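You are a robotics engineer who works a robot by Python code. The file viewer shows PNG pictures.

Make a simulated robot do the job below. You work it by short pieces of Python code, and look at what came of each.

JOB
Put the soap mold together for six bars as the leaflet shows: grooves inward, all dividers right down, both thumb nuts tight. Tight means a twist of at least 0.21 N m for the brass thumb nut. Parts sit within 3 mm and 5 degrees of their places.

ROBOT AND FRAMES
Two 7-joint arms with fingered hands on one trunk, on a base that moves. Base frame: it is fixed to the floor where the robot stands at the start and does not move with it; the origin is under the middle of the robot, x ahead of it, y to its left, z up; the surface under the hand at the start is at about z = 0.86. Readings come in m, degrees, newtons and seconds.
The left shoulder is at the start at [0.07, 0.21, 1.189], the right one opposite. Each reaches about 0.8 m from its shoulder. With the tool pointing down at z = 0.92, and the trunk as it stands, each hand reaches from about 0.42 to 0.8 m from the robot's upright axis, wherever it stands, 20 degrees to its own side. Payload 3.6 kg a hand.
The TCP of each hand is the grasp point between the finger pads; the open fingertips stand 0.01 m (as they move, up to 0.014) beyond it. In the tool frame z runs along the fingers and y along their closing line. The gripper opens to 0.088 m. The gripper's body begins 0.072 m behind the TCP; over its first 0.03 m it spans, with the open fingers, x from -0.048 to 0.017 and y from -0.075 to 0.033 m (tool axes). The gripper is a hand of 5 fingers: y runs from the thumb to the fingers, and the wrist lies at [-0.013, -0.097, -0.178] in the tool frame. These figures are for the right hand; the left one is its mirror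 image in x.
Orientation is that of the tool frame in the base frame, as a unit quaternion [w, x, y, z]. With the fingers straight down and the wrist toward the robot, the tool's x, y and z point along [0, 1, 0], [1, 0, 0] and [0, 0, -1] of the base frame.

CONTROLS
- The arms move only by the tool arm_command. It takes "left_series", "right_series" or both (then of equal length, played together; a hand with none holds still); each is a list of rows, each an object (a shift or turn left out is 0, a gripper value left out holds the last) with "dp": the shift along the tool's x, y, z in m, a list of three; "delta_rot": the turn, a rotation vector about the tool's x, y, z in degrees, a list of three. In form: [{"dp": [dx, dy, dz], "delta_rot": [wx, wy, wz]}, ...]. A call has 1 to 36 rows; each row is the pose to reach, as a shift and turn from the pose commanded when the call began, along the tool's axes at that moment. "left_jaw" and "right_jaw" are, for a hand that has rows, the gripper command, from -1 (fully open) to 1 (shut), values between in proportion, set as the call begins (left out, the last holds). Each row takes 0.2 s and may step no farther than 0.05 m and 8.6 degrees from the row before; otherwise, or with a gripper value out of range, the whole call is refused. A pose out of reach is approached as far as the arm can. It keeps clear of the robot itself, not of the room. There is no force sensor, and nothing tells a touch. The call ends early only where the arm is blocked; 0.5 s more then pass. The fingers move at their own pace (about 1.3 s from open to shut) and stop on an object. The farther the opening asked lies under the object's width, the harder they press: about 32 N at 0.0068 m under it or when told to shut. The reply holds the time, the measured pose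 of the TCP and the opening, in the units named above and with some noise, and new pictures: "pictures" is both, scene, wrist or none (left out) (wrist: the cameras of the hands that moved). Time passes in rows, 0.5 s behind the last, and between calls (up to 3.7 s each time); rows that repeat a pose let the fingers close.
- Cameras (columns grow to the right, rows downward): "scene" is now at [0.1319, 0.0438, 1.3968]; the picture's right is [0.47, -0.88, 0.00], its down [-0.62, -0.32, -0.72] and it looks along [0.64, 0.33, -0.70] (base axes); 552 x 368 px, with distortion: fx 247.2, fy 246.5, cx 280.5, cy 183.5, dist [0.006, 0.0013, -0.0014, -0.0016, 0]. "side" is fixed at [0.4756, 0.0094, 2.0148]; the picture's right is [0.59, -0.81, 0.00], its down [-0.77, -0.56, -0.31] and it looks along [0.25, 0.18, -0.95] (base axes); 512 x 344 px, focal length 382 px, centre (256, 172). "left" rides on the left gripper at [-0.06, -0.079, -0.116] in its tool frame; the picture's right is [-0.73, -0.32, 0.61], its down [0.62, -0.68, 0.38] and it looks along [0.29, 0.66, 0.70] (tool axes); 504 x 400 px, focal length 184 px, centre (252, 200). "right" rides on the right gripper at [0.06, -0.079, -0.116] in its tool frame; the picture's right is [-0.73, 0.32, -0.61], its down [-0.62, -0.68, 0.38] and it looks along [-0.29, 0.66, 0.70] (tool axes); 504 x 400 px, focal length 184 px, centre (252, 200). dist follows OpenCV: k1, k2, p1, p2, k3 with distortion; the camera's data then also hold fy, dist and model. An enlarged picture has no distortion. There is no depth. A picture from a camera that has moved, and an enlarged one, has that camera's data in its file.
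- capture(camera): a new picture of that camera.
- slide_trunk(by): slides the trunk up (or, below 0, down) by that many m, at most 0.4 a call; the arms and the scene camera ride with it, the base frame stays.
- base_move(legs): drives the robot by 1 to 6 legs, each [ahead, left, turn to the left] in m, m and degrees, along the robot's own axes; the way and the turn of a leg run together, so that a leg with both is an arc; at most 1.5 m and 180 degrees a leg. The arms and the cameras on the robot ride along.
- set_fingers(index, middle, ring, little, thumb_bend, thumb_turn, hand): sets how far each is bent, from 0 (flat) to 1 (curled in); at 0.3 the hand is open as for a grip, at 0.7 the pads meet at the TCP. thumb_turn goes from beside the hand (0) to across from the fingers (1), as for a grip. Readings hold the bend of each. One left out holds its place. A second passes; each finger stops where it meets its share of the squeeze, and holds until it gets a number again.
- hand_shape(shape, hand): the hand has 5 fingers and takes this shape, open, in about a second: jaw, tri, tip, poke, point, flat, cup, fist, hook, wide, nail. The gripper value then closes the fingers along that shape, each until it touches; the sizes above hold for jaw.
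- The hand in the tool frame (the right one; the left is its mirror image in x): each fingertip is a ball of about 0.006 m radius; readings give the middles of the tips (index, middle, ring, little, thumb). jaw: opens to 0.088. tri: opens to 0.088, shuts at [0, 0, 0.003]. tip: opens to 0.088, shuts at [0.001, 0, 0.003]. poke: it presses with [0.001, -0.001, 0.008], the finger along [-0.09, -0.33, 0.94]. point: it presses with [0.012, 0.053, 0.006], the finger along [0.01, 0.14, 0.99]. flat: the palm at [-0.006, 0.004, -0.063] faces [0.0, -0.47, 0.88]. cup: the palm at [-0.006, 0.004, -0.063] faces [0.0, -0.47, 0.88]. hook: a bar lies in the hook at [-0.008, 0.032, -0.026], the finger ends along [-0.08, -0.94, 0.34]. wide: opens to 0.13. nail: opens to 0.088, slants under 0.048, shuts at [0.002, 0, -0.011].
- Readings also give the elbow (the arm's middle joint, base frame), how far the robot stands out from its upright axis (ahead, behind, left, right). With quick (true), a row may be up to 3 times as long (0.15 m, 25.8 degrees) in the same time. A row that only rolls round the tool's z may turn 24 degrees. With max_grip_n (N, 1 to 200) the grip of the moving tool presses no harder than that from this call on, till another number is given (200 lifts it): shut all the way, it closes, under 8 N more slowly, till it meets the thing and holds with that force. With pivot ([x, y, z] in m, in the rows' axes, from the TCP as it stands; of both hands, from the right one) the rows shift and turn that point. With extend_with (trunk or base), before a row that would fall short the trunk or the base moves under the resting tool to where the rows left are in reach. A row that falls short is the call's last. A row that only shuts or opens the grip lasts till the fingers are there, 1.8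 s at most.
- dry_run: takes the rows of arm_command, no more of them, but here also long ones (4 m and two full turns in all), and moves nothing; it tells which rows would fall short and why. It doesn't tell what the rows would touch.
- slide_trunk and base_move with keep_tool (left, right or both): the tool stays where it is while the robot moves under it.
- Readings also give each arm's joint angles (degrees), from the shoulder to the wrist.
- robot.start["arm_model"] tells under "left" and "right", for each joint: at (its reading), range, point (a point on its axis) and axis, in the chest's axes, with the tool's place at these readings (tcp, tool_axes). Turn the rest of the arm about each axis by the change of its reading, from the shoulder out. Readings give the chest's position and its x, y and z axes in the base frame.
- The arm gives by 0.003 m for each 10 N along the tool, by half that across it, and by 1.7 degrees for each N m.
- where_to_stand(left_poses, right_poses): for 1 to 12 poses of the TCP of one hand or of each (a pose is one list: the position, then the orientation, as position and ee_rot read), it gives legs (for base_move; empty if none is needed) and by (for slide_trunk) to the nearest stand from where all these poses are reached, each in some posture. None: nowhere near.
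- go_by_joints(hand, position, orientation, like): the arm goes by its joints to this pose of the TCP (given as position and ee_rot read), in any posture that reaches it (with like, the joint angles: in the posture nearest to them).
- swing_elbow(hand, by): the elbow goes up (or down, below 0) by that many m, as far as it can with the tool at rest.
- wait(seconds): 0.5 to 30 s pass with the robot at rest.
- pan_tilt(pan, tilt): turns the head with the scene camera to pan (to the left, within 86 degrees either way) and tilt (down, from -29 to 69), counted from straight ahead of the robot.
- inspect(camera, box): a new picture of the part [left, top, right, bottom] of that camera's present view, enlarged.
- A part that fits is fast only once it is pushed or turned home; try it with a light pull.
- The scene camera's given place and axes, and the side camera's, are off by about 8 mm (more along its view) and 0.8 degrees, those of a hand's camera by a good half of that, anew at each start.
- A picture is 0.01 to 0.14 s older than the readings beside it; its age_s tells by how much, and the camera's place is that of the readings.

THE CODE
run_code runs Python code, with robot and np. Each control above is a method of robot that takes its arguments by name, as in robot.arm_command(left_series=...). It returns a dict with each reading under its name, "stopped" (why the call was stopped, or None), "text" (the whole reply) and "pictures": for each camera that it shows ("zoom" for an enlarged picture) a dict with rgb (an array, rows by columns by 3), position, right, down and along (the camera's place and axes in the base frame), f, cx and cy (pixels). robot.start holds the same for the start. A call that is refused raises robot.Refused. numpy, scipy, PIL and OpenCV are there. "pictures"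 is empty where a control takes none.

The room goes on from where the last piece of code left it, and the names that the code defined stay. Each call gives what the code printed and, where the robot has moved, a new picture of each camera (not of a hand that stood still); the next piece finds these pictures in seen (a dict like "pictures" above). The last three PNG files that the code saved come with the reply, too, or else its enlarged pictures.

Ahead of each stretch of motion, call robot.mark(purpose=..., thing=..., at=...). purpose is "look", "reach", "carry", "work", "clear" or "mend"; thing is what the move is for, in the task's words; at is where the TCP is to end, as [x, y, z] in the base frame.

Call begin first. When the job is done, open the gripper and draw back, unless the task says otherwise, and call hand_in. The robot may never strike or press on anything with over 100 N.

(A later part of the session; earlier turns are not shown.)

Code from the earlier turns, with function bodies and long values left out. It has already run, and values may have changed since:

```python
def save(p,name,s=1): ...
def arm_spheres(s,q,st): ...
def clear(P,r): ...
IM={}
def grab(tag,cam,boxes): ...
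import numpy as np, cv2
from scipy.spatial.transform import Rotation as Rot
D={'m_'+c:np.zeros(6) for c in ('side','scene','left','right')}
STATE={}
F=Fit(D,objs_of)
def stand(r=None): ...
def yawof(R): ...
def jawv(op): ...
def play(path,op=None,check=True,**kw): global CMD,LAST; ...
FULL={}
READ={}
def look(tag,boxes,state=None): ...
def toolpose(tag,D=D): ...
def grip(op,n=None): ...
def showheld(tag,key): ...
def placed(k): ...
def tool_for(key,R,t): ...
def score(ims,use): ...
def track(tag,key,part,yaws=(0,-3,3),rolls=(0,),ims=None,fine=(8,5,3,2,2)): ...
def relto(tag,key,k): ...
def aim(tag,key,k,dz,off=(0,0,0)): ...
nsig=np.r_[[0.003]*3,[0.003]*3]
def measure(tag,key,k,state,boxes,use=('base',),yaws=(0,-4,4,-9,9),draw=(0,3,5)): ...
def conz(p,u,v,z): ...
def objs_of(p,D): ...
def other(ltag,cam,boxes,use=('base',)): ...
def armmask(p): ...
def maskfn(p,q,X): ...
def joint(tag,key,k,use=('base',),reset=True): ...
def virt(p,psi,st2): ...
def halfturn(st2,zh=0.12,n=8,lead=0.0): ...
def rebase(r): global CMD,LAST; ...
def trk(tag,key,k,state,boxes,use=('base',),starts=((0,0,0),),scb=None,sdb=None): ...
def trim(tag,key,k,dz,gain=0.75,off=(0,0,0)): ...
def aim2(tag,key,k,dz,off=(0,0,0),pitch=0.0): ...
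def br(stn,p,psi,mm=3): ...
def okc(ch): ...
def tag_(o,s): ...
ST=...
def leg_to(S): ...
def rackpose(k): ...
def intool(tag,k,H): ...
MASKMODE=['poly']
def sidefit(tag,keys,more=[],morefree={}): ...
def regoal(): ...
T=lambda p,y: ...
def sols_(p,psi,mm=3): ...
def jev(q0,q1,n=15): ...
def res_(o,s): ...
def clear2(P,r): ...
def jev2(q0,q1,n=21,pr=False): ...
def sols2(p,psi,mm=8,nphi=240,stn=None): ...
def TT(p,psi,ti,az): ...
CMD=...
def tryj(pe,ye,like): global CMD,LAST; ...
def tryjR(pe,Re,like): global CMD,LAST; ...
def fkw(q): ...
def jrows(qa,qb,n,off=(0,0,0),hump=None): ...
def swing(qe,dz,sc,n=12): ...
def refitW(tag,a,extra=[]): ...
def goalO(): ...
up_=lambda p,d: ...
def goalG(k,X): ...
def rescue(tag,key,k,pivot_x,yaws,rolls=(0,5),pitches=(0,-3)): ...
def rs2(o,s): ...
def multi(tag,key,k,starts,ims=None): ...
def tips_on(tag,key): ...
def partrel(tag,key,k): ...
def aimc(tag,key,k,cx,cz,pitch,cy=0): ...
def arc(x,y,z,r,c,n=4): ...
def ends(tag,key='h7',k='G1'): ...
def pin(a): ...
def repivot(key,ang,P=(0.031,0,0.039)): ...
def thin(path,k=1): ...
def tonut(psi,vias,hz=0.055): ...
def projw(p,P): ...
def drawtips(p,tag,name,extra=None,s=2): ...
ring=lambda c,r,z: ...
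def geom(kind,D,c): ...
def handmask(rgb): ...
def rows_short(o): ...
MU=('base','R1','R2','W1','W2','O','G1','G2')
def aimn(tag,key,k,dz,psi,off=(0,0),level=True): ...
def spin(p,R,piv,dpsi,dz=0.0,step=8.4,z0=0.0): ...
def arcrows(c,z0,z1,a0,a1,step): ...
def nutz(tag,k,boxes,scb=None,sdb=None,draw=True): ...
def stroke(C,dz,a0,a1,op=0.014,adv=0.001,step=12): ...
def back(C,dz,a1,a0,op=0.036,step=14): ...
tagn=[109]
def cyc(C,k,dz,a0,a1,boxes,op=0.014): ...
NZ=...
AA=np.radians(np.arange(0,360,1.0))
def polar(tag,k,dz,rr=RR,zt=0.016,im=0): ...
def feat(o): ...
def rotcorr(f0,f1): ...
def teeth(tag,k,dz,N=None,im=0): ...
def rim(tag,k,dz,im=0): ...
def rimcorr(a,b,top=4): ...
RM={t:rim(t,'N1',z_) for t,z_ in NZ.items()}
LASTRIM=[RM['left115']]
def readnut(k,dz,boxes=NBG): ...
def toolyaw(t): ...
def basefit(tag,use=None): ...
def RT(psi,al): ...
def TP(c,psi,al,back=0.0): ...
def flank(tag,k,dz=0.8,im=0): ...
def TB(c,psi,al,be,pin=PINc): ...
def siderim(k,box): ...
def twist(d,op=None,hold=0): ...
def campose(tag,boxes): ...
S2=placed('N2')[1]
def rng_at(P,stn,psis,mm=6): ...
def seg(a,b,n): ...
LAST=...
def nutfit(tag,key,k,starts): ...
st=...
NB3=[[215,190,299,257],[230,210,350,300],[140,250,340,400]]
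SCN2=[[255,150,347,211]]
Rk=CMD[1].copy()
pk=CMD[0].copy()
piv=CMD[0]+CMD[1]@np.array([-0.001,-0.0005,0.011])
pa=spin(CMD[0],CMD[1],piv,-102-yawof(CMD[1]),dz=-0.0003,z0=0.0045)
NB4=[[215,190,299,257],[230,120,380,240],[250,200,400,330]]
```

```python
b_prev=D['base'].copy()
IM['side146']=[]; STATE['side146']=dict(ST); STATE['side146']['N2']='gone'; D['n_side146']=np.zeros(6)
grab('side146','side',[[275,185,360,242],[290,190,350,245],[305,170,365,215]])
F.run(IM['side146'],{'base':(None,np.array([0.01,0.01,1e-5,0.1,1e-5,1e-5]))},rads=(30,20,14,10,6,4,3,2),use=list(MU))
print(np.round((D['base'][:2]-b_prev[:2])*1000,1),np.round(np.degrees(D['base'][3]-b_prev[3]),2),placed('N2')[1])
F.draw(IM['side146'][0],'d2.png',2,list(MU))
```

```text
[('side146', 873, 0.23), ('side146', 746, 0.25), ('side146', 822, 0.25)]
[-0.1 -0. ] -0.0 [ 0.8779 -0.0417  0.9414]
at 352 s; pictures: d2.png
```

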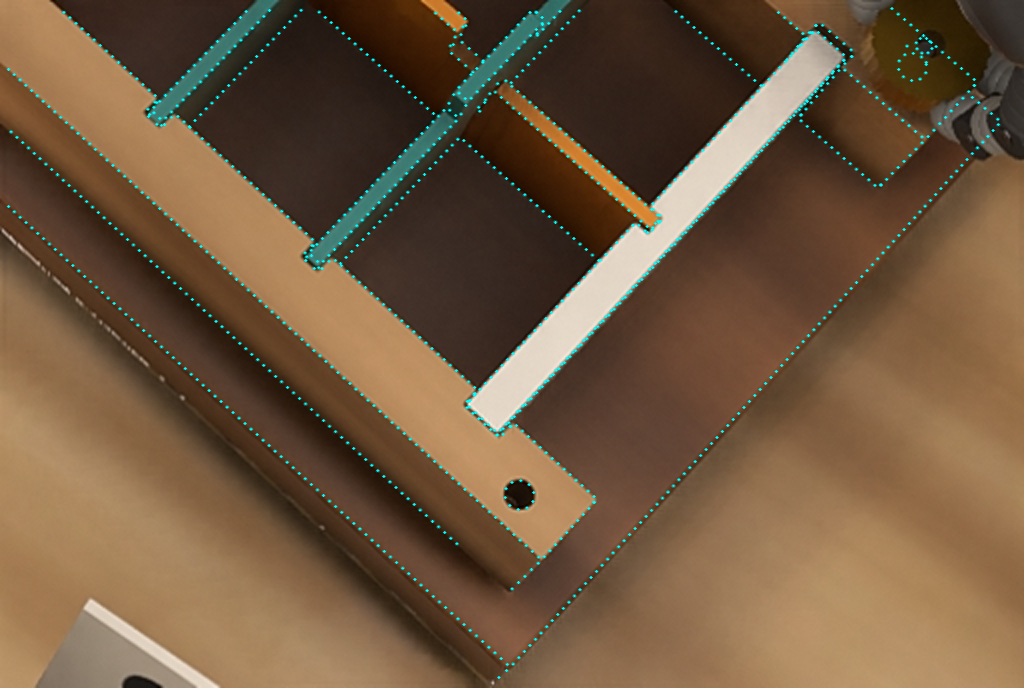

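```python
def viewfit(tag,starts=((0,0,0),(3,0,0),(-3,0,0),(0,3,0),(0,-3,0),(0,0,3),(0,0,-3))):
    ims=[FULL[tag]]+IM[tag]; best=None
    for s in starts:
        D['n_'+tag][:]=np.r_[np.array(s)*1e-3,0,0,0]
        F.run([FULL[tag]],{'n_'+tag:(np.zeros(6),nsig)},rads=(8,5,3),use=list(MU),verbose=False)
        sc=score([FULL[tag]],list(MU))
        if best is None or sc>best[0]: best=(sc,D['n_'+tag].copy())
    D['n_'+tag][:]=best[1]
    F.run(ims,{'n_'+tag:(np.zeros(6),nsig)},rads=(8,5,3,2),use=list(MU),verbose=False)
    return best[0]
print(viewfit('left145'),np.round(D['n_left145']*1000,1))
relto('left145','h9','N2')
F.draw(IM['left145'][0],'d1.png',2,list(MU)+['HN2'])
for t_ in ('left143','left144','left145'):
    print(t_,'true',np.round(toolpose(t_)[1]*1000,1),'read',np.round(np.array(READ[t_]['left_position'])*1000,1))
print(np.round(CMD[0]*1000,1))
```

```text
453.85863740219736 [ 1.4  0.4 -0.4 -1.   0.6  0.6]
part vs place mm [0.43 1.31 5.84] deg [  0.68   0.63 -94.47] | ends [array([0.43, 1.31, 5.84]), array([0.43, 1.31, 5.84])]
left143 true [877.1 -43.2 958.3] read [875.3 -42.5 959.5]
left144 true [877.2 -43.2 956.7] read [875.2 -43.7 958. ]
left145 true [878.1 -41.1 957.2] read [877.6 -42.2 957.5]
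[875.4 -46.1 956.6]
at 352 s; pictures: d1.png
```

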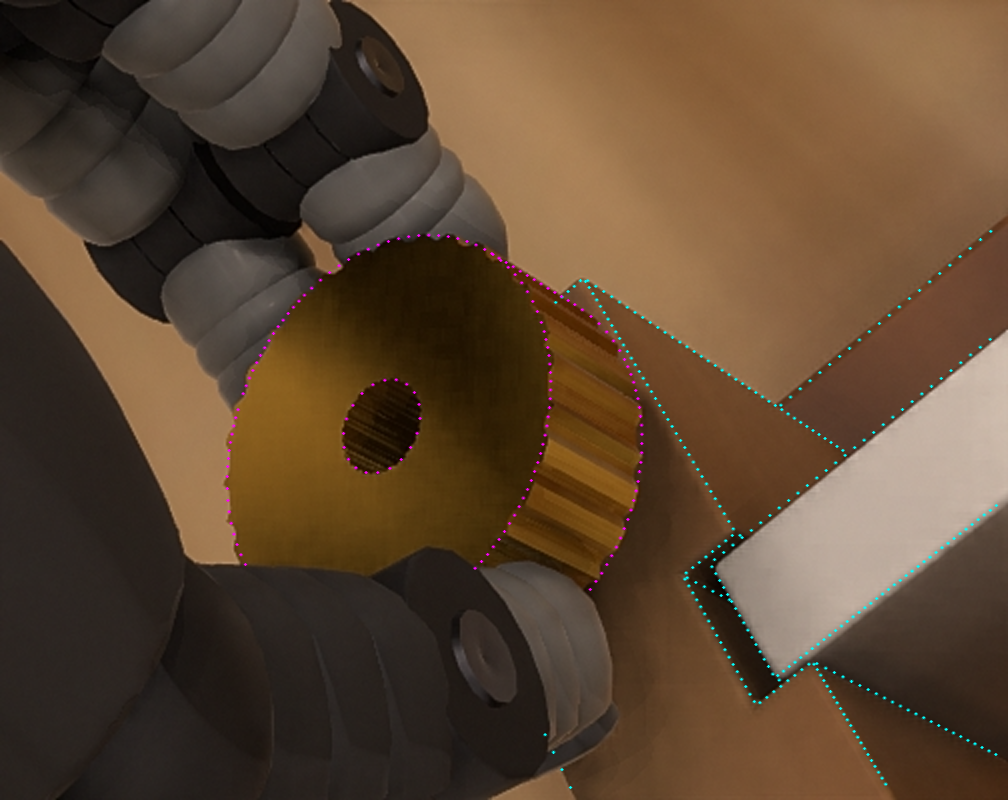

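```python
C2=np.array([0.8746,-0.0457,0.9414]); zz=C2[2]+0.0043+0.0140
best=None
for hi in (40,50,55,60,65):
    ret=[T([C2[0],C2[1],zz],-102)]+arcrows(C2,zz,zz,-102,hi,17)
    fw=arcrows(C2,zz-0.001,zz-0.005,hi,-106,15.3); ret2=arcrows(C2,zz-0.004,zz-0.004,-106,hi,17)
    o=okc(ret+fw+ret2); print(hi,len(ret),len(fw),o[1][:170])
```

```text
40 10 10 every row is in reach
50 10 11 every row is in reach
55 11 11 every row is in reach
60 11 11 every row is in reach
65 11 12 every row is in reach
at 352 s; pictures: scene, side
```

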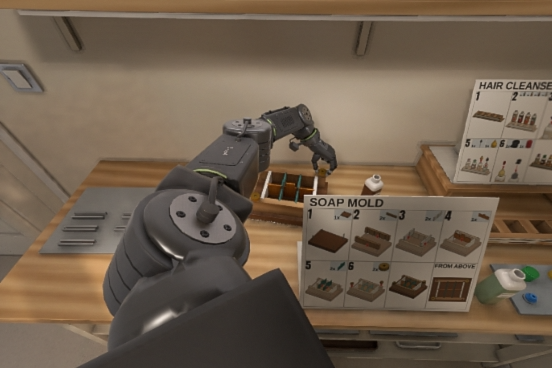

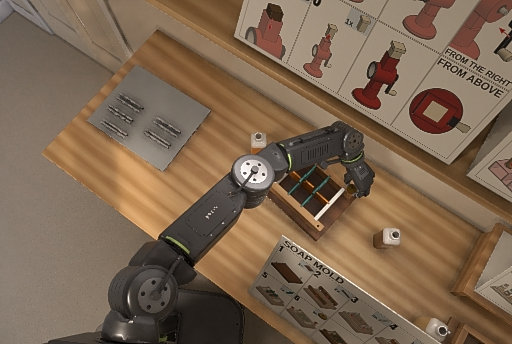

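```python
okk=True
for psi in (58,45,30,15,0):
    Q=[q for q in sols2(S2+[0,0,0.015],psi,mm=-1,nphi=144,stn=st) if q[5]<0 and q[2]<0 and q[0]>0 and q[4]>-20 and q[1]>25]
    cl=[clear(*arm_spheres('left',q,st)[:2]) for q in Q]
    print(psi,len(Q),min(cl) if cl else None,np.round(Q[int(np.argmin([c_[0] for c_ in cl]))]) if cl else '')
    okk&=bool(cl) and min(cl)[0]>0.0
HI,LO=56,-105
if okk:
    back(C2,0.0043,-102,HI,step=16)
    print(clear(*arm_spheres('left',np.array(LAST['left_joint angles']),stand())[:2]))
    ST['N2']='mold'; D['in_N2'][2]=0.0495+0.0043
    def nutz(tag,k,boxes,draw=True):
        look(tag,boxes,ST); key='in_'+k; x0=D[key].copy(); ims=[FULL[tag]]+IM[tag]
        viewfit(tag)
        F.run(ims,{'n_'+tag:(np.zeros(6),nsig),key:(x0,np.array([0.0002,0.0002,0.003,1e-4,1e-4,1e-4]))},rads=(12,8,5,3,2),use=list(MU)+[k],verbose=False)
        NZ[tag]=(D[key][2]-0.0495)*1000; RM[tag]=rim(tag,k,NZ[tag])
        print(tag,k,'dz mm',np.round(NZ[tag],2),'xy',np.round((D[key][:2]-x0[:2])*1000,2),'view',np.round(D['n_'+tag][:3]*1000,1),'turn',rimcorr(LASTRIM[0],RM[tag],3)); LASTRIM[0]=RM[tag]
        D[key][:2]=x0[:2]
        Rt,tt=toolpose(tag); print('nut in tool',np.round(Rt.T@(placed(k)[1]-tt)*1000,1))
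        if draw: F.draw(IM[tag][0],'d1.png',2,list(MU)+[k])
    NBZ2=[[215,190,299,257],[200,200,340,310],[60,230,300,400]]
    nutz('left146','N2',NBZ2); tagn[0]=147
```

```text
58 11 (np.float64(0.0722797981638166), 'bottle2') [  79.   48. -116.   50.   74.  -80.  128.]
45 14 (np.float64(0.06389498381509029), 'bottle2') [  73.   55. -101.   60.   59.  -80.  121.]
30 19 (np.float64(0.06147717175626514), 'leaf') [ 54.  60. -70.  69.  41. -81. 107.]
15 29 (np.float64(0.03419198991275057), 'leaf') [ 26.  53. -24.  75.  20. -81.  81.]
0 35 (np.float64(0.024090179372028696), 'leaf') [ 16.  43.  -2.  79.  12. -75.  56.]
t 355.2 stopped: None | tcp [ 0.8776 -0.0433  0.9598] yaw 56.39 | err mm [3.  2.4 0.1] deg [-0.19  0.18  0.39] | open 0.0361 | q [80.2, 51.2, -113.8, 54.7, 71.5, -81.4, 128.5] chest [0.1512, 0.1205, 1.3221]
(np.float64(0.0766680313451723), 'bottle2')
left146 N2 dz mm 3.57 xy [-0.07  0.13] view [ 2.1 -1.2  2.1] turn []
nut in tool [ 2.  -0.7 13.1]
at 355 s; pictures: scene, left, side, d1.png
```

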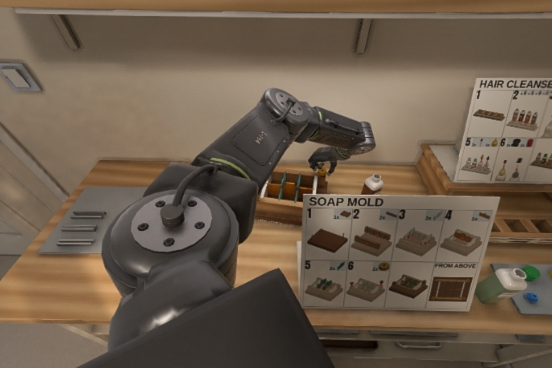

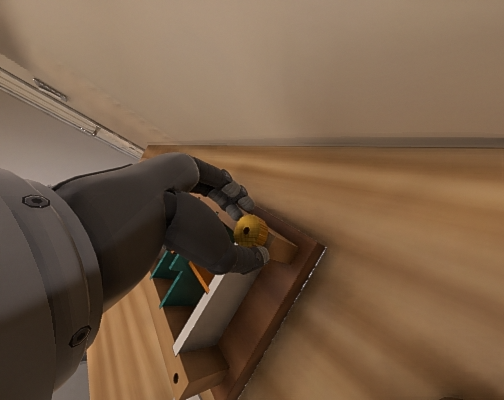

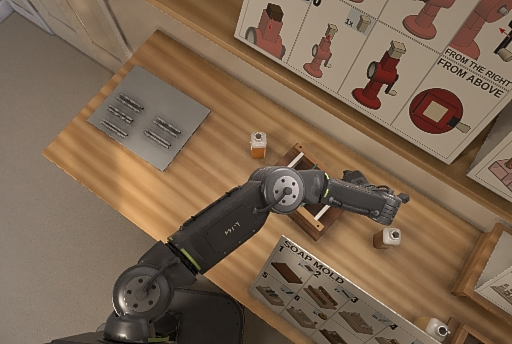

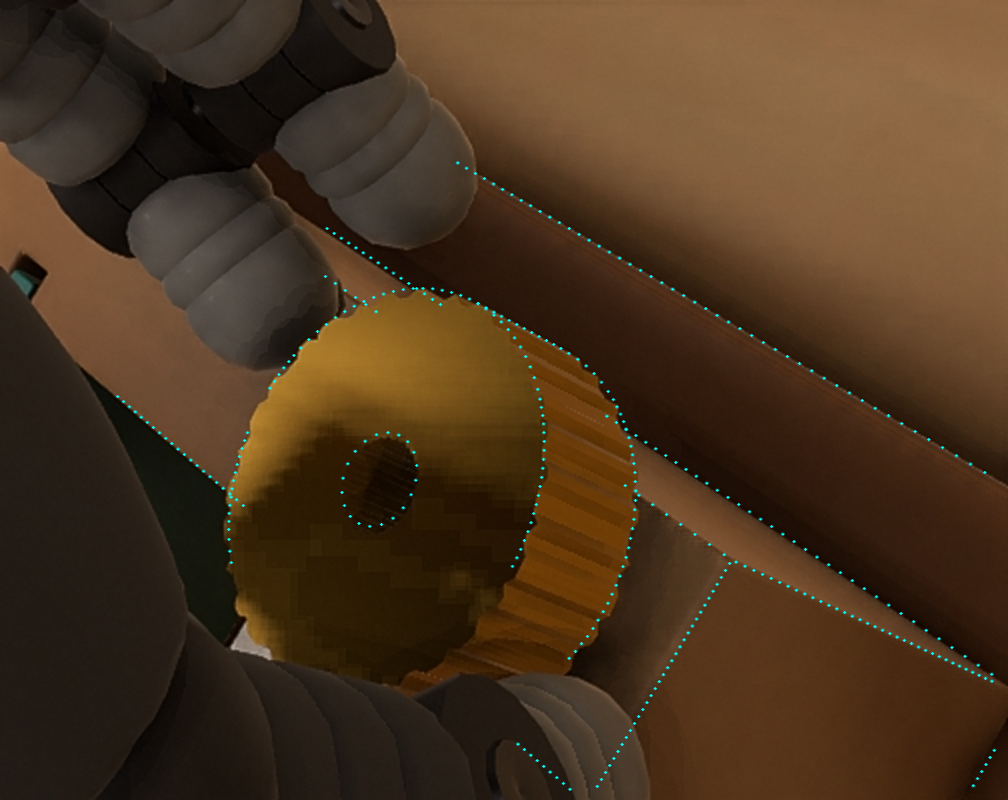

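```python
dzn=0.0042
def cyc2():
    global dzn
    if not stroke(C2,dzn,HI,LO,op=0.0145,adv=0.0004,step=14.7): return False
    tips=np.array(LAST['left_fingertips']); 
    if tips[0,0]>-0.0045 or tips[4,0]<-0.003: print('fingers deflected'); return False
    dzn-=0.00045
    if not back(C2,dzn,LO,HI,step=16.2): return False
    t='left%d'%tagn[0]; tagn[0]+=1
    nutz(t,'N2',NBZ2); return True
robot.mark(purpose='work',thing='second brass thumb nut',at=[float(x) for x in C2+[0,0,0.015]])
for i in range(4):
    if not cyc2(): break
```

```text
t 359.1 stopped: None | tcp [ 0.8759 -0.044   0.9582] yaw -104.36 | err mm [1.3 1.7 0.3] deg [-0.04 -0.34  0.64] | open 0.0182 | q [61.7, 61.1, -85.5, 34.2, 140.3, -62.3, -91.9] chest [0.1496, 0.1194, 1.3243]
[[-0.0079, 0.0152, 0.0041], [0.0085, 0.0152, 0.0025]] [-0.003, -0.0171, 0.0027]
t 362.1 stopped: None | tcp [ 0.8765 -0.0424  0.9589] yaw 56.03 | err mm [ 1.9  3.3 -0.3] deg [-0.25 -0.04  0.03] | open 0.0364 | q [80.7, 51.0, -115.2, 54.9, 72.1, -80.7, 128.9] chest [0.1506, 0.1192, 1.3242]
left147 N2 dz mm 3.08 xy [-0.12  0.07] view [ 1.7 -2.1  1.3] turn [(-357.4, 0.39), (-20.3, 0.33), (-294.2, 0.27)]
nut in tool [ 2.4 -0.1 12.7]
t 366.0 stopped: None | tcp [ 0.8764 -0.0435  0.9575] yaw -104.59 | err mm [1.8 2.2 0. ] deg [-0.01 -0.11  0.41] | open 0.0179 | q [60.8, 60.5, -83.7, 33.3, 139.4, -62.9, -92.2] chest [0.1502, 0.1209, 1.3259]
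[[-0.0088, 0.016, 0.0033], [0.008, 0.0153, 0.0028]] [-0.0014, -0.017, 0.0017]
t 368.9 stopped: None | tcp [ 0.8765 -0.0449  0.9584] yaw 56.28 | err mm [ 1.9  0.8 -0.3] deg [-0.03 -0.11  0.28] | open 0.0347 | q [79.4, 50.8, -112.8, 54.3, 70.9, -81.6, 128.5] chest [0.1504, 0.1192, 1.325]
left148 N2 dz mm 2.66 xy [-0.1   0.09] view [ 1.8 -1.7  3.4] turn [(-357.3, 0.36), (-332.1, 0.34), (-20.1, 0.3)]
nut in tool [ 1.9  0.4 12.6]
t 372.9 stopped: None | tcp [ 0.877  -0.0428  0.9558] yaw -104.36 | err mm [ 2.4  2.9 -1.2] deg [ 0.11 -0.01  0.64] | open 0.0178 | q [61.1, 60.9, -84.1, 34.0, 139.4, -62.6, -91.6] chest [0.1496, 0.1205, 1.3257]
[[-0.0067, 0.0157, 0.0044], [0.0086, 0.0154, 0.0042]] [-0.0019, -0.0177, 0.0024]
t 375.8 stopped: None | tcp [ 0.8778 -0.0438  0.9586] yaw 56.39 | err mm [3.2 1.9 0.3] deg [-0.07 -0.22  0.39] | open 0.0338 | q [79.3, 50.8, -112.8, 54.0, 70.9, -81.4, 128.6] chest [0.1507, 0.1201, 1.325]
left149 N2 dz mm 2.36 xy [-0.07  0.06] view [ 1.3 -1.9  2.3] turn [(-308.1, 0.34), (-357.7, 0.32), (-333.6, 0.31)]
nut in tool [ 2.5 -0.2 12.6]
t 379.7 stopped: None | tcp [ 0.8743 -0.042   0.9577] yaw -104.36 | err mm [-0.3  3.7  1.1] deg [0.26 0.2  0.64] | open 0.0182 | q [62.9, 60.4, -88.4, 32.8, 142.4, -62.9, -92.5] chest [0.1485, 0.1212, 1.3237]
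[[-0.0077, 0.0128, 0.0027], [0.0082, 0.0161, 0.0035]] [-0.001, -0.0159, 0.0015]
t 382.6 stopped: None | tcp [ 0.8764 -0.0436  0.9576] yaw 56.54 | err mm [ 1.8  2.1 -0.2] deg [-0.03 -0.11  0.54] | open 0.0363 | q [79.7, 50.7, -113.7, 54.3, 71.3, -81.3, 128.8] chest [0.1513, 0.1195, 1.3251]
left150 N2 dz mm 1.74 xy [-0.06 -0.05] view [-0.4 -0.2  3.4] turn [(-163.5, 0.44), (-19.8, 0.29), (-54.7, 0.27)]
nut in tool [ 0.7  1.5 12.5]
at 383 s; pictures: scene, side, d1.png
```

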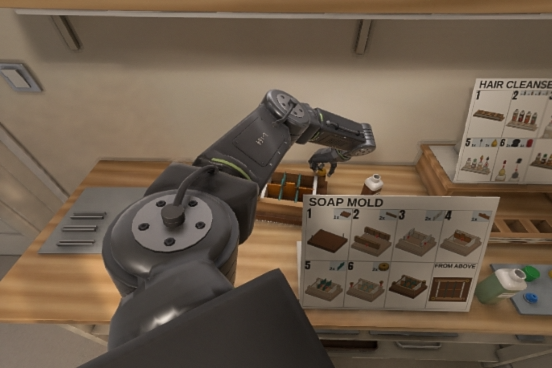

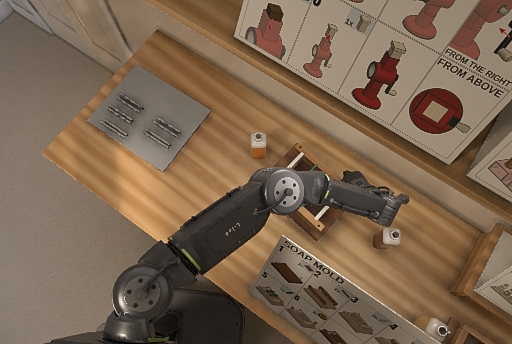

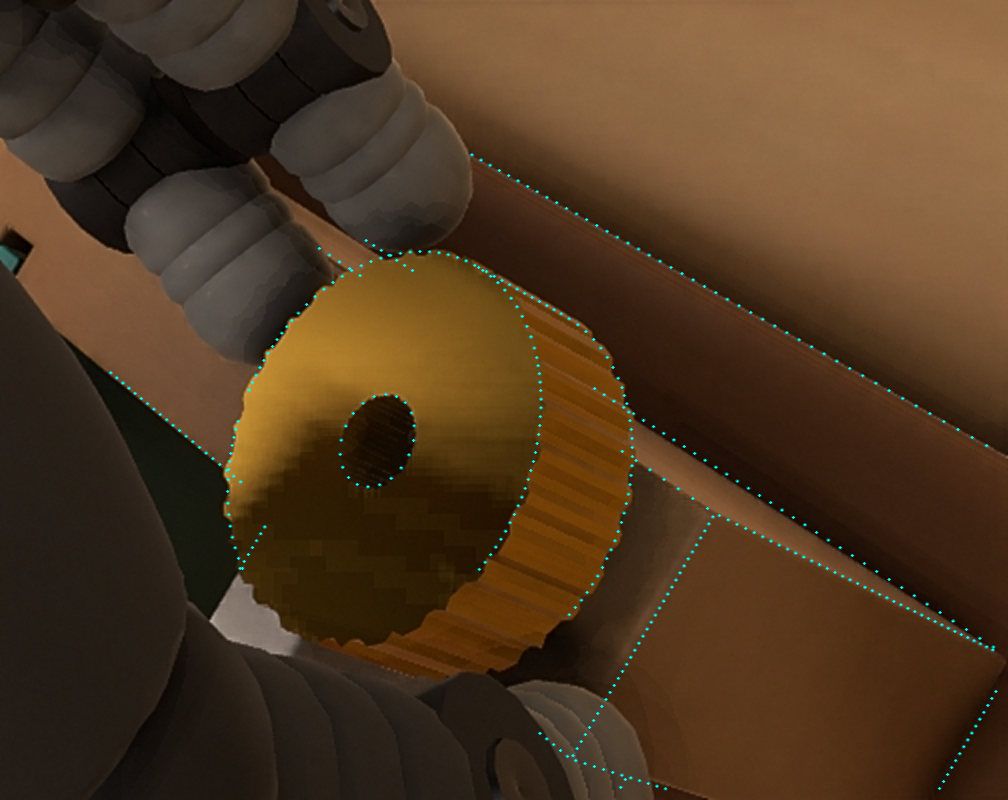

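```python
for i in range(3):
    if not cyc2(): break
save(IM['left115'][0],'d2.png',2)
```

```text
t 386.6 stopped: None | tcp [ 0.8782 -0.0429  0.9574] yaw -104.48 | err mm [3.6 2.8 1.3] deg [ 0.07 -0.36  0.52] | open 0.0183 | q [62.7, 61.1, -87.9, 34.0, 142.2, -62.1, -92.6] chest [0.1508, 0.1203, 1.3241]
[[-0.0071, 0.0164, 0.0031], [0.0061, 0.0169, 0.0032]] [-0.0021, -0.0159, 0.0025]
t 389.5 stopped: None | tcp [ 0.8778 -0.0433  0.9576] yaw 56.28 | err mm [3.2 2.4 0.2] deg [-0.18 -0.19  0.28] | open 0.0355 | q [80.1, 50.7, -114.5, 54.2, 71.8, -80.8, 128.7] chest [0.1512, 0.1198, 1.3239]
left151 N2 dz mm 1.29 xy [-0.06 -0.01] view [1.5 0.6 1.5] turn [(-162.6, 0.33), (-342.6, 0.31), (-307.1, 0.3)]
nut in tool [ 1.  -0.3 11.7]
t 393.5 stopped: None | tcp [ 0.8782 -0.0432  0.9545] yaw -104.48 | err mm [ 3.6  2.5 -1.2] deg [-0.03 -0.23  0.52] | open 0.0176 | q [61.0, 60.2, -84.3, 32.6, 140.1, -62.8, -92.7] chest [0.1519, 0.1205, 1.3264]
[[-0.0082, 0.0151, 0.0032], [0.008, 0.0145, 0.0029]] [0.0, -0.0175, 0.0023]
t 396.5 stopped: None | tcp [ 0.8786 -0.0433  0.9583] yaw 56.28 | err mm [4.  2.4 1.4] deg [-0.03 -0.11  0.28] | open 0.0361 | q [80.6, 50.3, -115.7, 54.0, 72.6, -80.5, 128.7] chest [0.1507, 0.1187, 1.323]
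left152 N2 dz mm 0.88 xy [-0.07 -0.06] view [ 0.9 -0.2  3.1] turn [(-359.2, 0.47), (-191.5, 0.31), (-335.9, 0.26)]
nut in tool [ 1.5  0.9 12.3]
t 400.9 stopped: None | tcp [ 0.8744 -0.041   0.955 ] yaw -104.70 | err mm [-0.2  4.7 -0.2] deg [ 0.23 -0.03  0.3 ] | open 0.0195 | q [62.3, 59.9, -87.8, 32.1, 142.4, -62.9, -93.1] chest [0.1487, 0.1208, 1.3251]
[[-0.0071, 0.0127, 0.0026], [0.0079, 0.0158, 0.0021]] [-0.0011, -0.0159, 0.0019]
t 403.9 stopped: None | tcp [ 0.8782 -0.0426  0.9558] yaw 56.28 | err mm [ 3.6  3.1 -0.7] deg [ 0.11 -0.03  0.28] | open 0.036 | q [80.8, 50.0, -117.0, 53.5, 73.5, -79.8, 128.7] chest [0.1509, 0.1195, 1.3245]
left153 N2 dz mm 0.5 xy [-0.05 -0.02] view [1.6 0.6 3.8] turn [(-160.6, 0.36), (-2.9, 0.33), (-341.0, 0.29)]
nut in tool [ 1.1 -0.3 11.8]
at 404 s; pictures: scene, side, d1.png, d2.png
```

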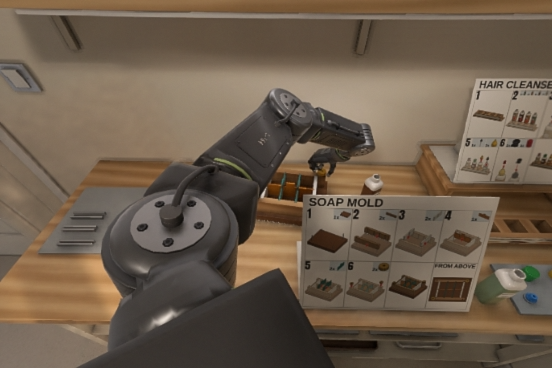

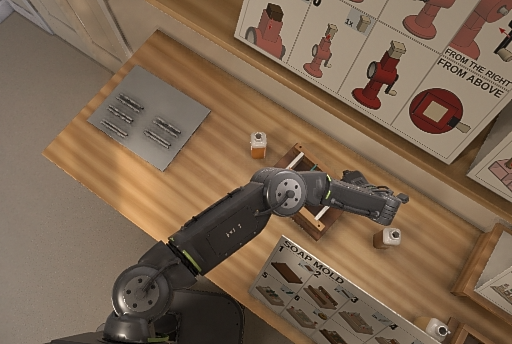

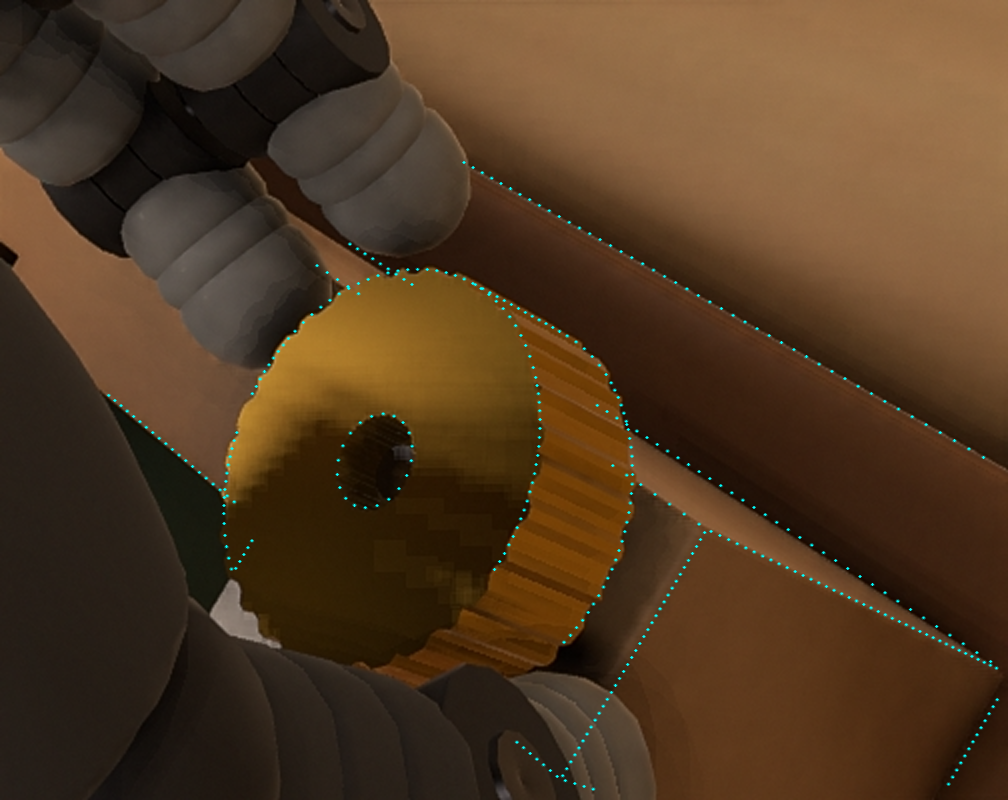

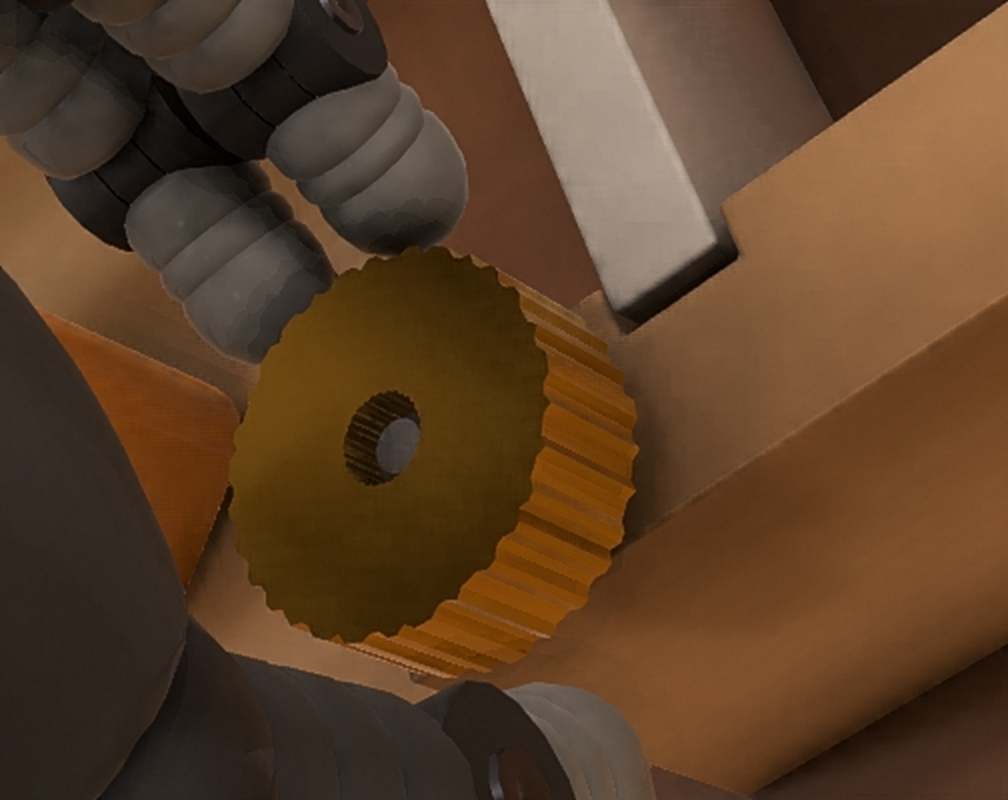

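```python
ok=stroke(C2,dzn,HI,LO,op=0.0145,adv=0.0002,step=14.7)
MASKMODE[0]='nut'
def readn2(k='N2',boxes=None,dz=None):
    t='left%d'%tagn[0]; tagn[0]+=1
    look(t,boxes or [[215,190,299,257],[200,140,380,300]],ST); key='in_'+k; x0=D[key].copy(); ims=[FULL[t]]+IM[t]
    viewfit(t)
    F.run(ims,{'n_'+t:(np.zeros(6),nsig),key:(x0,np.array([0.0004,0.0004,0.001,1e-4,1e-4,1e-4]))},rads=(14,8,5,3,2),use=list(MU)+[k],verbose=False)
    NZ[t]=(D[key][2]-0.0495)*1000; RM[t]=rim(t,k,NZ[t]); f,v=RM[t]; c=(f*np.exp(30j*AA)).sum()
    Rt,tt=toolpose(t); nt=Rt.T@(placed(k)[1]-tt)
    print(t,'dz %.2f'%NZ[t],'phase %.1f'%((np.degrees(np.angle(c))/30-np.degrees(D['base'][3]))%12),'amp %.2f'%(2*abs(c)/max(1,v.sum())),'turn',rimcorr(LASTRIM[0],RM[t],4),'| nut in tool',np.round(nt*1000,1),'yaw err %.2f'%(yawof(Rt)-yawof(CMD[1])))
    LASTRIM[0]=RM[t]; D[key][:2]=x0[:2]
    return t
t=readn2(); save(IM[t][0],'d1.png',2)
```

```text
t 407.8 stopped: None | tcp [ 0.8786 -0.0433  0.954 ] yaw -104.36 | err mm [ 4.   2.4 -1. ] deg [ 0.08 -0.24  0.64] | open 0.0186 | q [62.1, 60.3, -86.4, 32.7, 140.9, -62.7, -92.5] chest [0.1503, 0.1199, 1.3235]
[[-0.007, 0.0157, 0.0031], [0.0082, 0.0156, 0.0034]] [-0.0039, -0.0171, 0.0024]
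left154 dz 1.19 phase 10.9 amp 0.18 turn [(-157.9, 0.49), (-193.9, 0.42), (-99.1, 0.41), (-217.6, 0.39)] | nut in tool [-0.   0.1 11.6] yaw err 0.23
at 408 s; pictures: scene, left, side, d1.png
```

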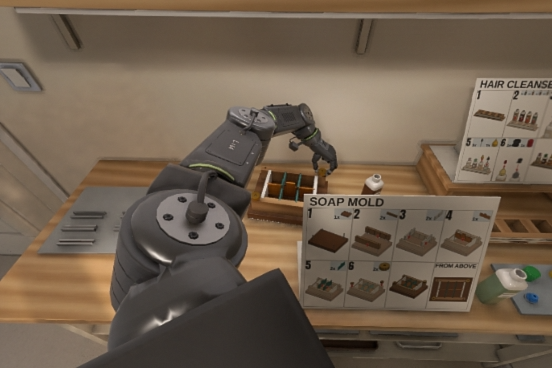

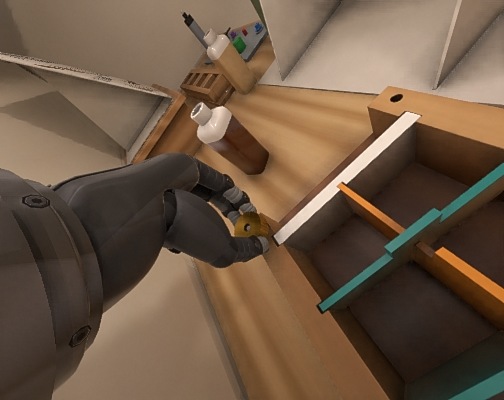

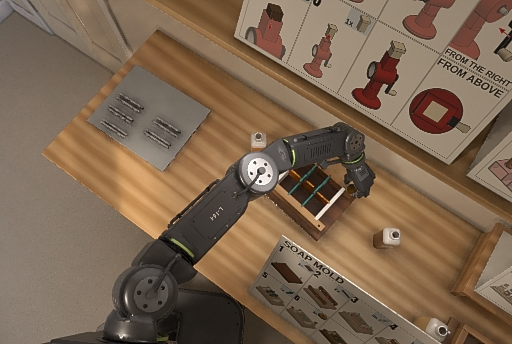

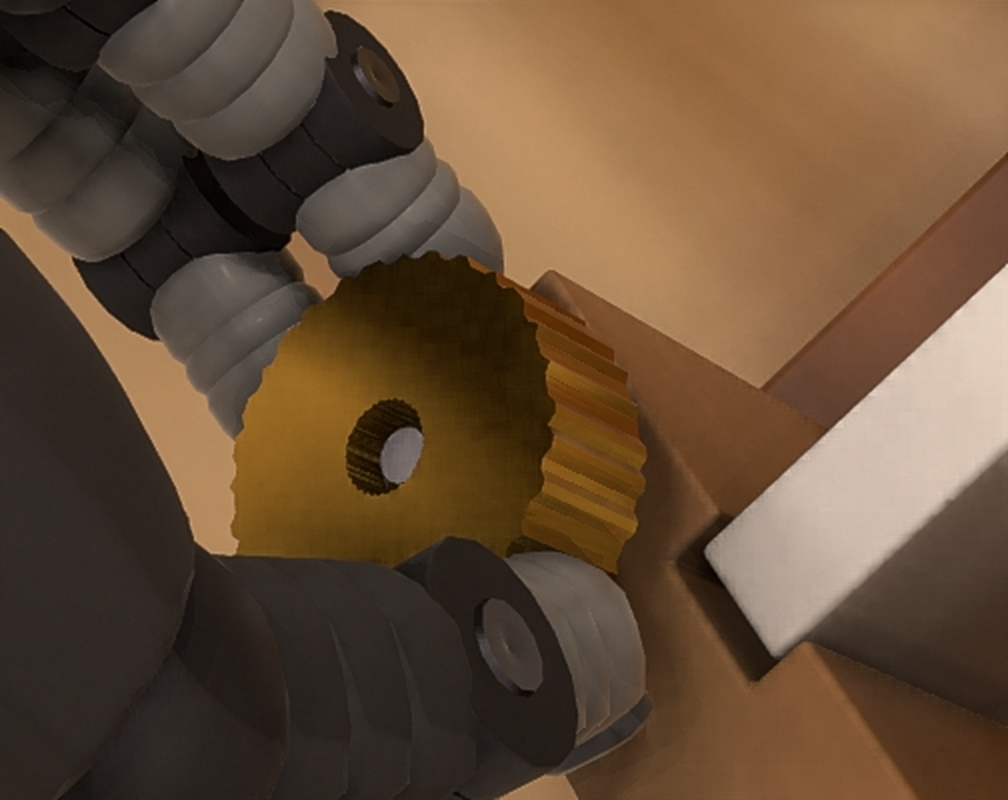

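```python
C2=np.array([0.8740,-0.0457,0.9414])
back(C2,0.0004,LO,10,step=16.5)
t=readn2(boxes=[[215,190,299,257],[200,200,380,340]]); save(IM[t][0],'d1.png',2); print(LAST['left_fingertips'])
```

```text
t 410.1 stopped: None | tcp [ 0.8759 -0.0438  0.9551] yaw 10.55 | err mm [ 1.9  1.9 -0.7] deg [ 0.01 -0.16  0.55] | open 0.0369 | q [73.7, 67.6, -102.9, 79.0, 46.6, -63.2, 103.1] chest [0.1497, 0.119, 1.3222]
left155 dz 0.52 phase 7.9 amp 0.22 turn [(-3.0, 0.69), (-206.6, 0.59), (-182.8, 0.56), (-327.1, 0.48)] | nut in tool [ 1.5  2.7 13. ] yaw err 0.33
[[-0.0075, 0.0237, 0.0027], [0.0077, 0.0237, 0.003], [0.0217, -0.0056, -0.0473], [0.0304, -0.0071, -0.0515], [0.0008, -0.024, 0.0019]]
at 410 s; pictures: scene, left, side, d1.png
```

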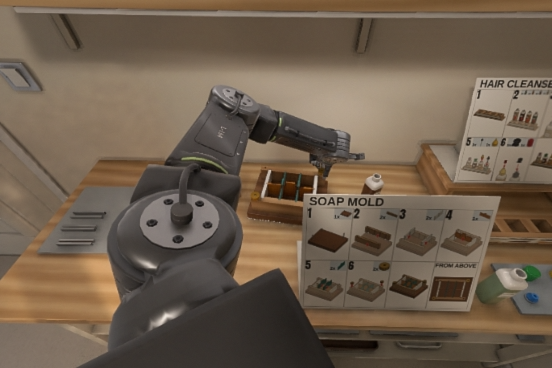

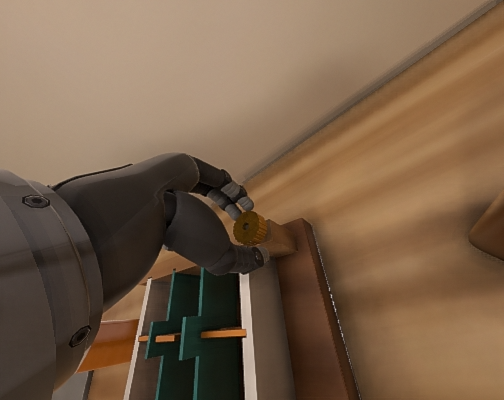

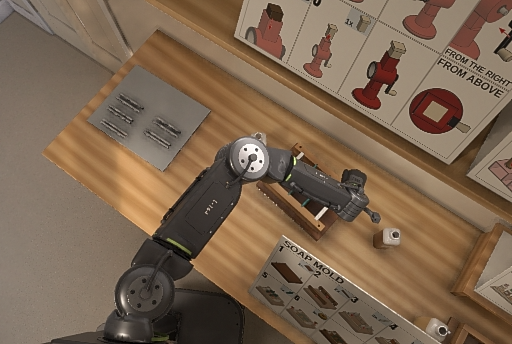

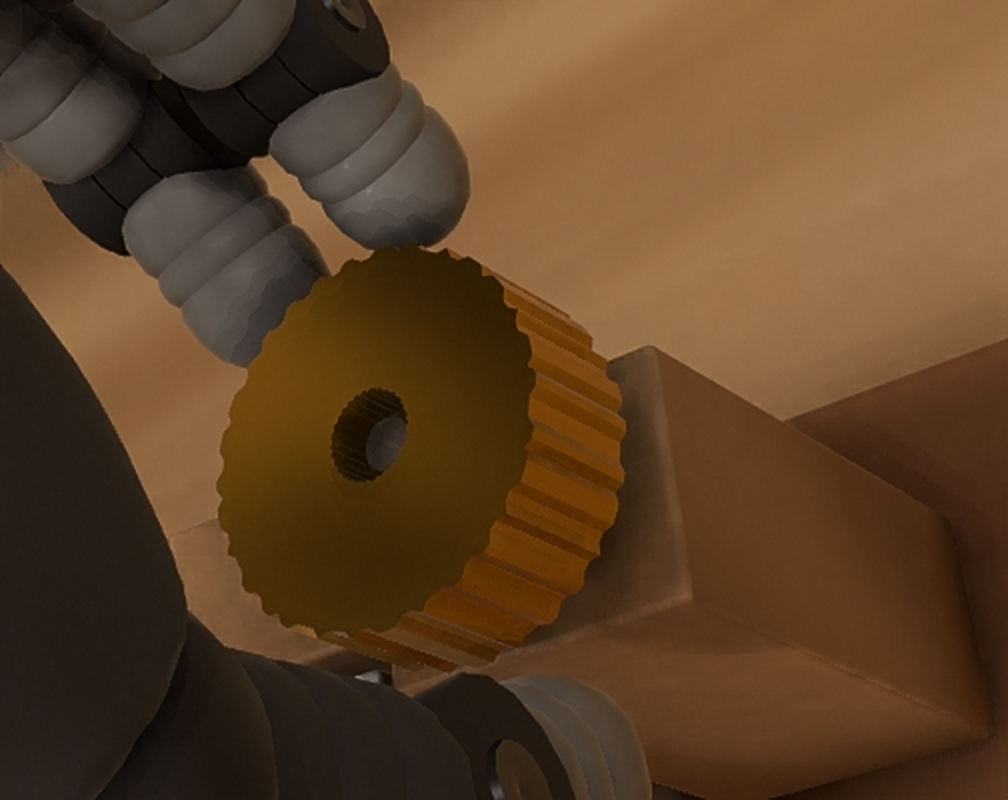

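```python
C2=np.array([0.8756,-0.0440,0.9414]); zt=0.9414+0.0138
LOG=[]
def phase(t):
    f,v=RM[t]; c=(f*np.exp(30j*AA)).sum(); return (np.degrees(np.angle(c))/30-np.degrees(D['base'][3]))%12
BX=[[215,190,299,257],[200,170,380,330]]
ph0=phase('left155'); psi=10.0; tot=0
play([T([C2[0],C2[1],zt],psi)]*2,op=0.030)
grip(0.0125); print(LAST['left_fingertips'][:2],LAST['left_fingertips'][4])
t=readn2(boxes=BX); d=((phase(t)-ph0+6)%12)-6; ph0=phase(t); tot+=d; print('on closing',round(d,1))
def step(dpsi=-9):
    global psi,ph0,tot
    psi+=dpsi
    play([T([C2[0],C2[1],zt],psi)]); tp=LAST['left_fingertips']
    t=readn2(boxes=BX); d=-((ph0-phase(t)+1.5)%12)+1.5; ph0=phase(t); tot+=d
    Rt,tt=toolpose(t); nt=Rt.T@(placed('N2')[1]-tt)
    print('   >>> psi',psi,'nut turned %.1f total %.1f'%(d,tot),tp[0],tp[1],tp[4]); LOG.append((psi,tot,t))
    return d,nt,t
for i in range(9):
    d,nt,t=step()
    if d>-3 or abs(nt[0]-0.001)>0.004: break
save(IM[t][0],'d1.png',2)
```

```text
t 411.1 stopped: None | tcp [ 0.8777 -0.0419  0.9549] yaw 10.55 | err mm [ 2.1  2.1 -0.3] deg [ 0.18 -0.15  0.55] | open 0.0267 | q [73.4, 67.6, -102.9, 78.4, 46.8, -62.8, 102.7] chest [0.1503, 0.1191, 1.3226]
t 412.6 stopped: None | tcp [ 0.8765 -0.0374  0.9534] yaw 10.62 | err mm [ 0.9  6.6 -1.8] deg [ 0.35 -0.29  0.62] | open 0.014 | q [73.3, 67.7, -103.0, 78.5, 46.6, -62.9, 102.9] chest [0.1515, 0.122, 1.3218]
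[[-0.0077, 0.0149, 0.004], [0.0096, 0.0083, 0.0013]] [0.0083, -0.011, 0.001]
left156 dz 0.06 phase 10.9 amp 0.19 turn [(-20.9, 0.82), (-57.0, 0.6), (-200.9, 0.57), (-117.1, 0.52)] | nut in tool [-3.2  1.  10.4] yaw err 0.44
on closing 3.0
t 413.4 stopped: None | tcp [ 0.8791 -0.0361  0.955 ] yaw 1.78 | err mm [ 3.5  7.9 -0.2] deg [ 0.49 -0.16  0.78] | open 0.0162 | q [73.5, 69.9, -104.2, 80.1, 45.0, -56.6, 96.9] chest [0.1512, 0.1229, 1.3254]
left157 dz 0.09 phase 1.3 amp 0.19 turn [(-357.6, 0.75), (-57.9, 0.53), (-321.9, 0.52), (-177.7, 0.51)] | nut in tool [-5.9 -0.7 11.2] yaw err 0.71
   >>> psi 1.0 nut turned -9.6 total -6.6 [-0.0066, 0.0158, 0.0046] [0.0076, 0.0107, 0.0015] [0.008, -0.0099, -0.0002]
at 413 s; pictures: scene, left, side, d1.png
```

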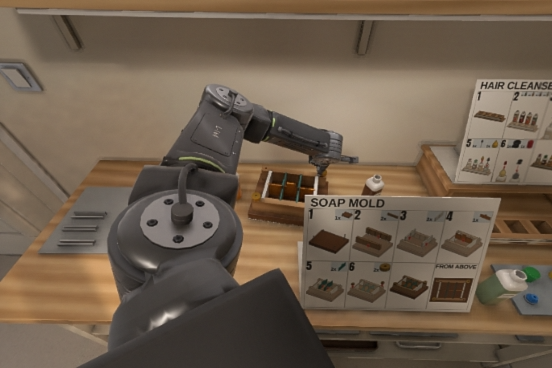

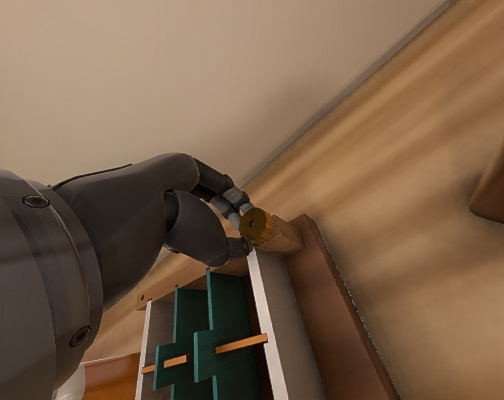

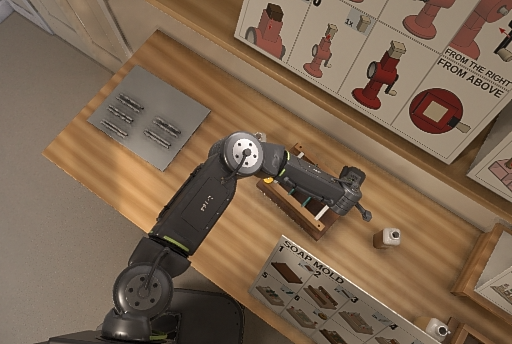

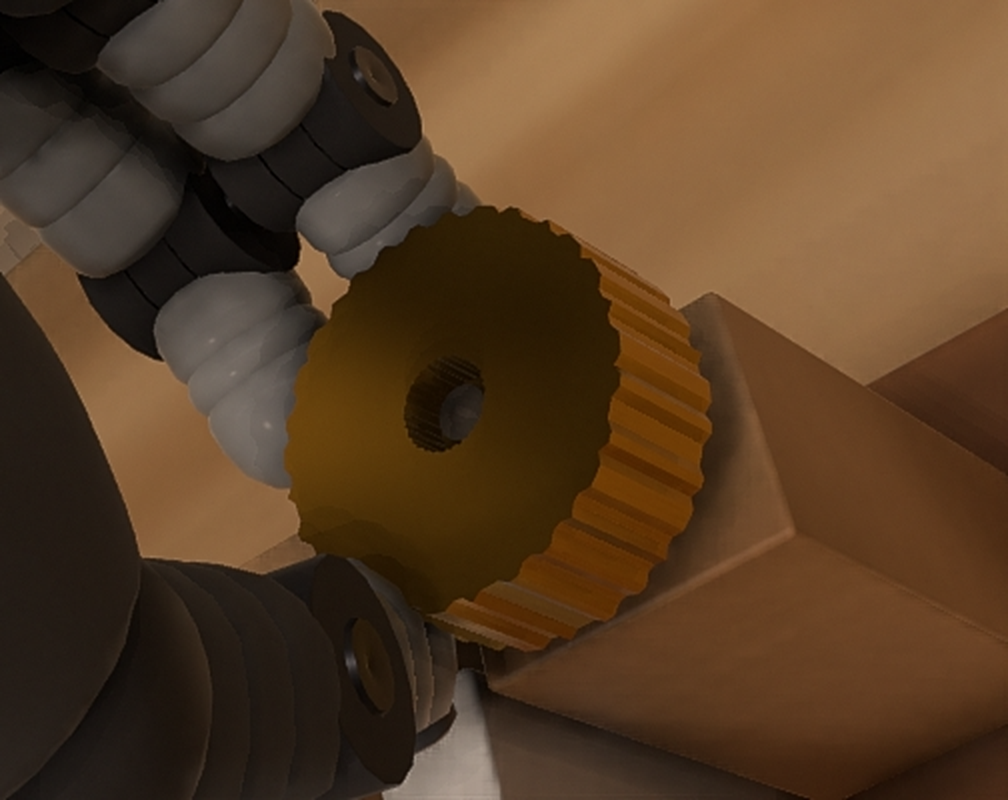

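```python
C2=np.array([0.8754,-0.0462,0.9414]); zt=0.9414+0.0150
robot.mark(purpose='mend',thing='second brass thumb nut',at=[float(C2[0]),float(C2[1]),zt])
play([T([0.8756,-0.0440,zt-0.0006],1),T([C2[0],C2[1],zt],1),T([C2[0],C2[1],zt],1)],op=0.036)
t=readn2(boxes=BX); save(IM[t][0],'d1.png',2); print(LAST['left_fingertips'])
```

```text
t 415.3 stopped: None | tcp [ 0.8774 -0.0443  0.9544] yaw 1.62 | err mm [ 2.   1.9 -2. ] deg [ 0.24 -0.08  0.62] | open 0.0363 | q [73.6, 69.5, -104.0, 79.9, 45.3, -56.5, 96.7] chest [0.1505, 0.1207, 1.325]
left158 dz 0.37 phase 11.1 amp 0.20 turn [(-2.0, 0.79), (-182.4, 0.55), (-302.1, 0.55), (-266.0, 0.51)] | nut in tool [ 1.5  0.8 12.4] yaw err 0.47
[[-0.0075, 0.024, 0.0043], [0.0078, 0.0241, 0.0027], [0.0205, -0.0055, -0.0476], [0.0312, -0.0062, -0.0518], [-0.0003, -0.0251, 0.0027]]
at 415 s; pictures: scene, left, side, d1.png
```

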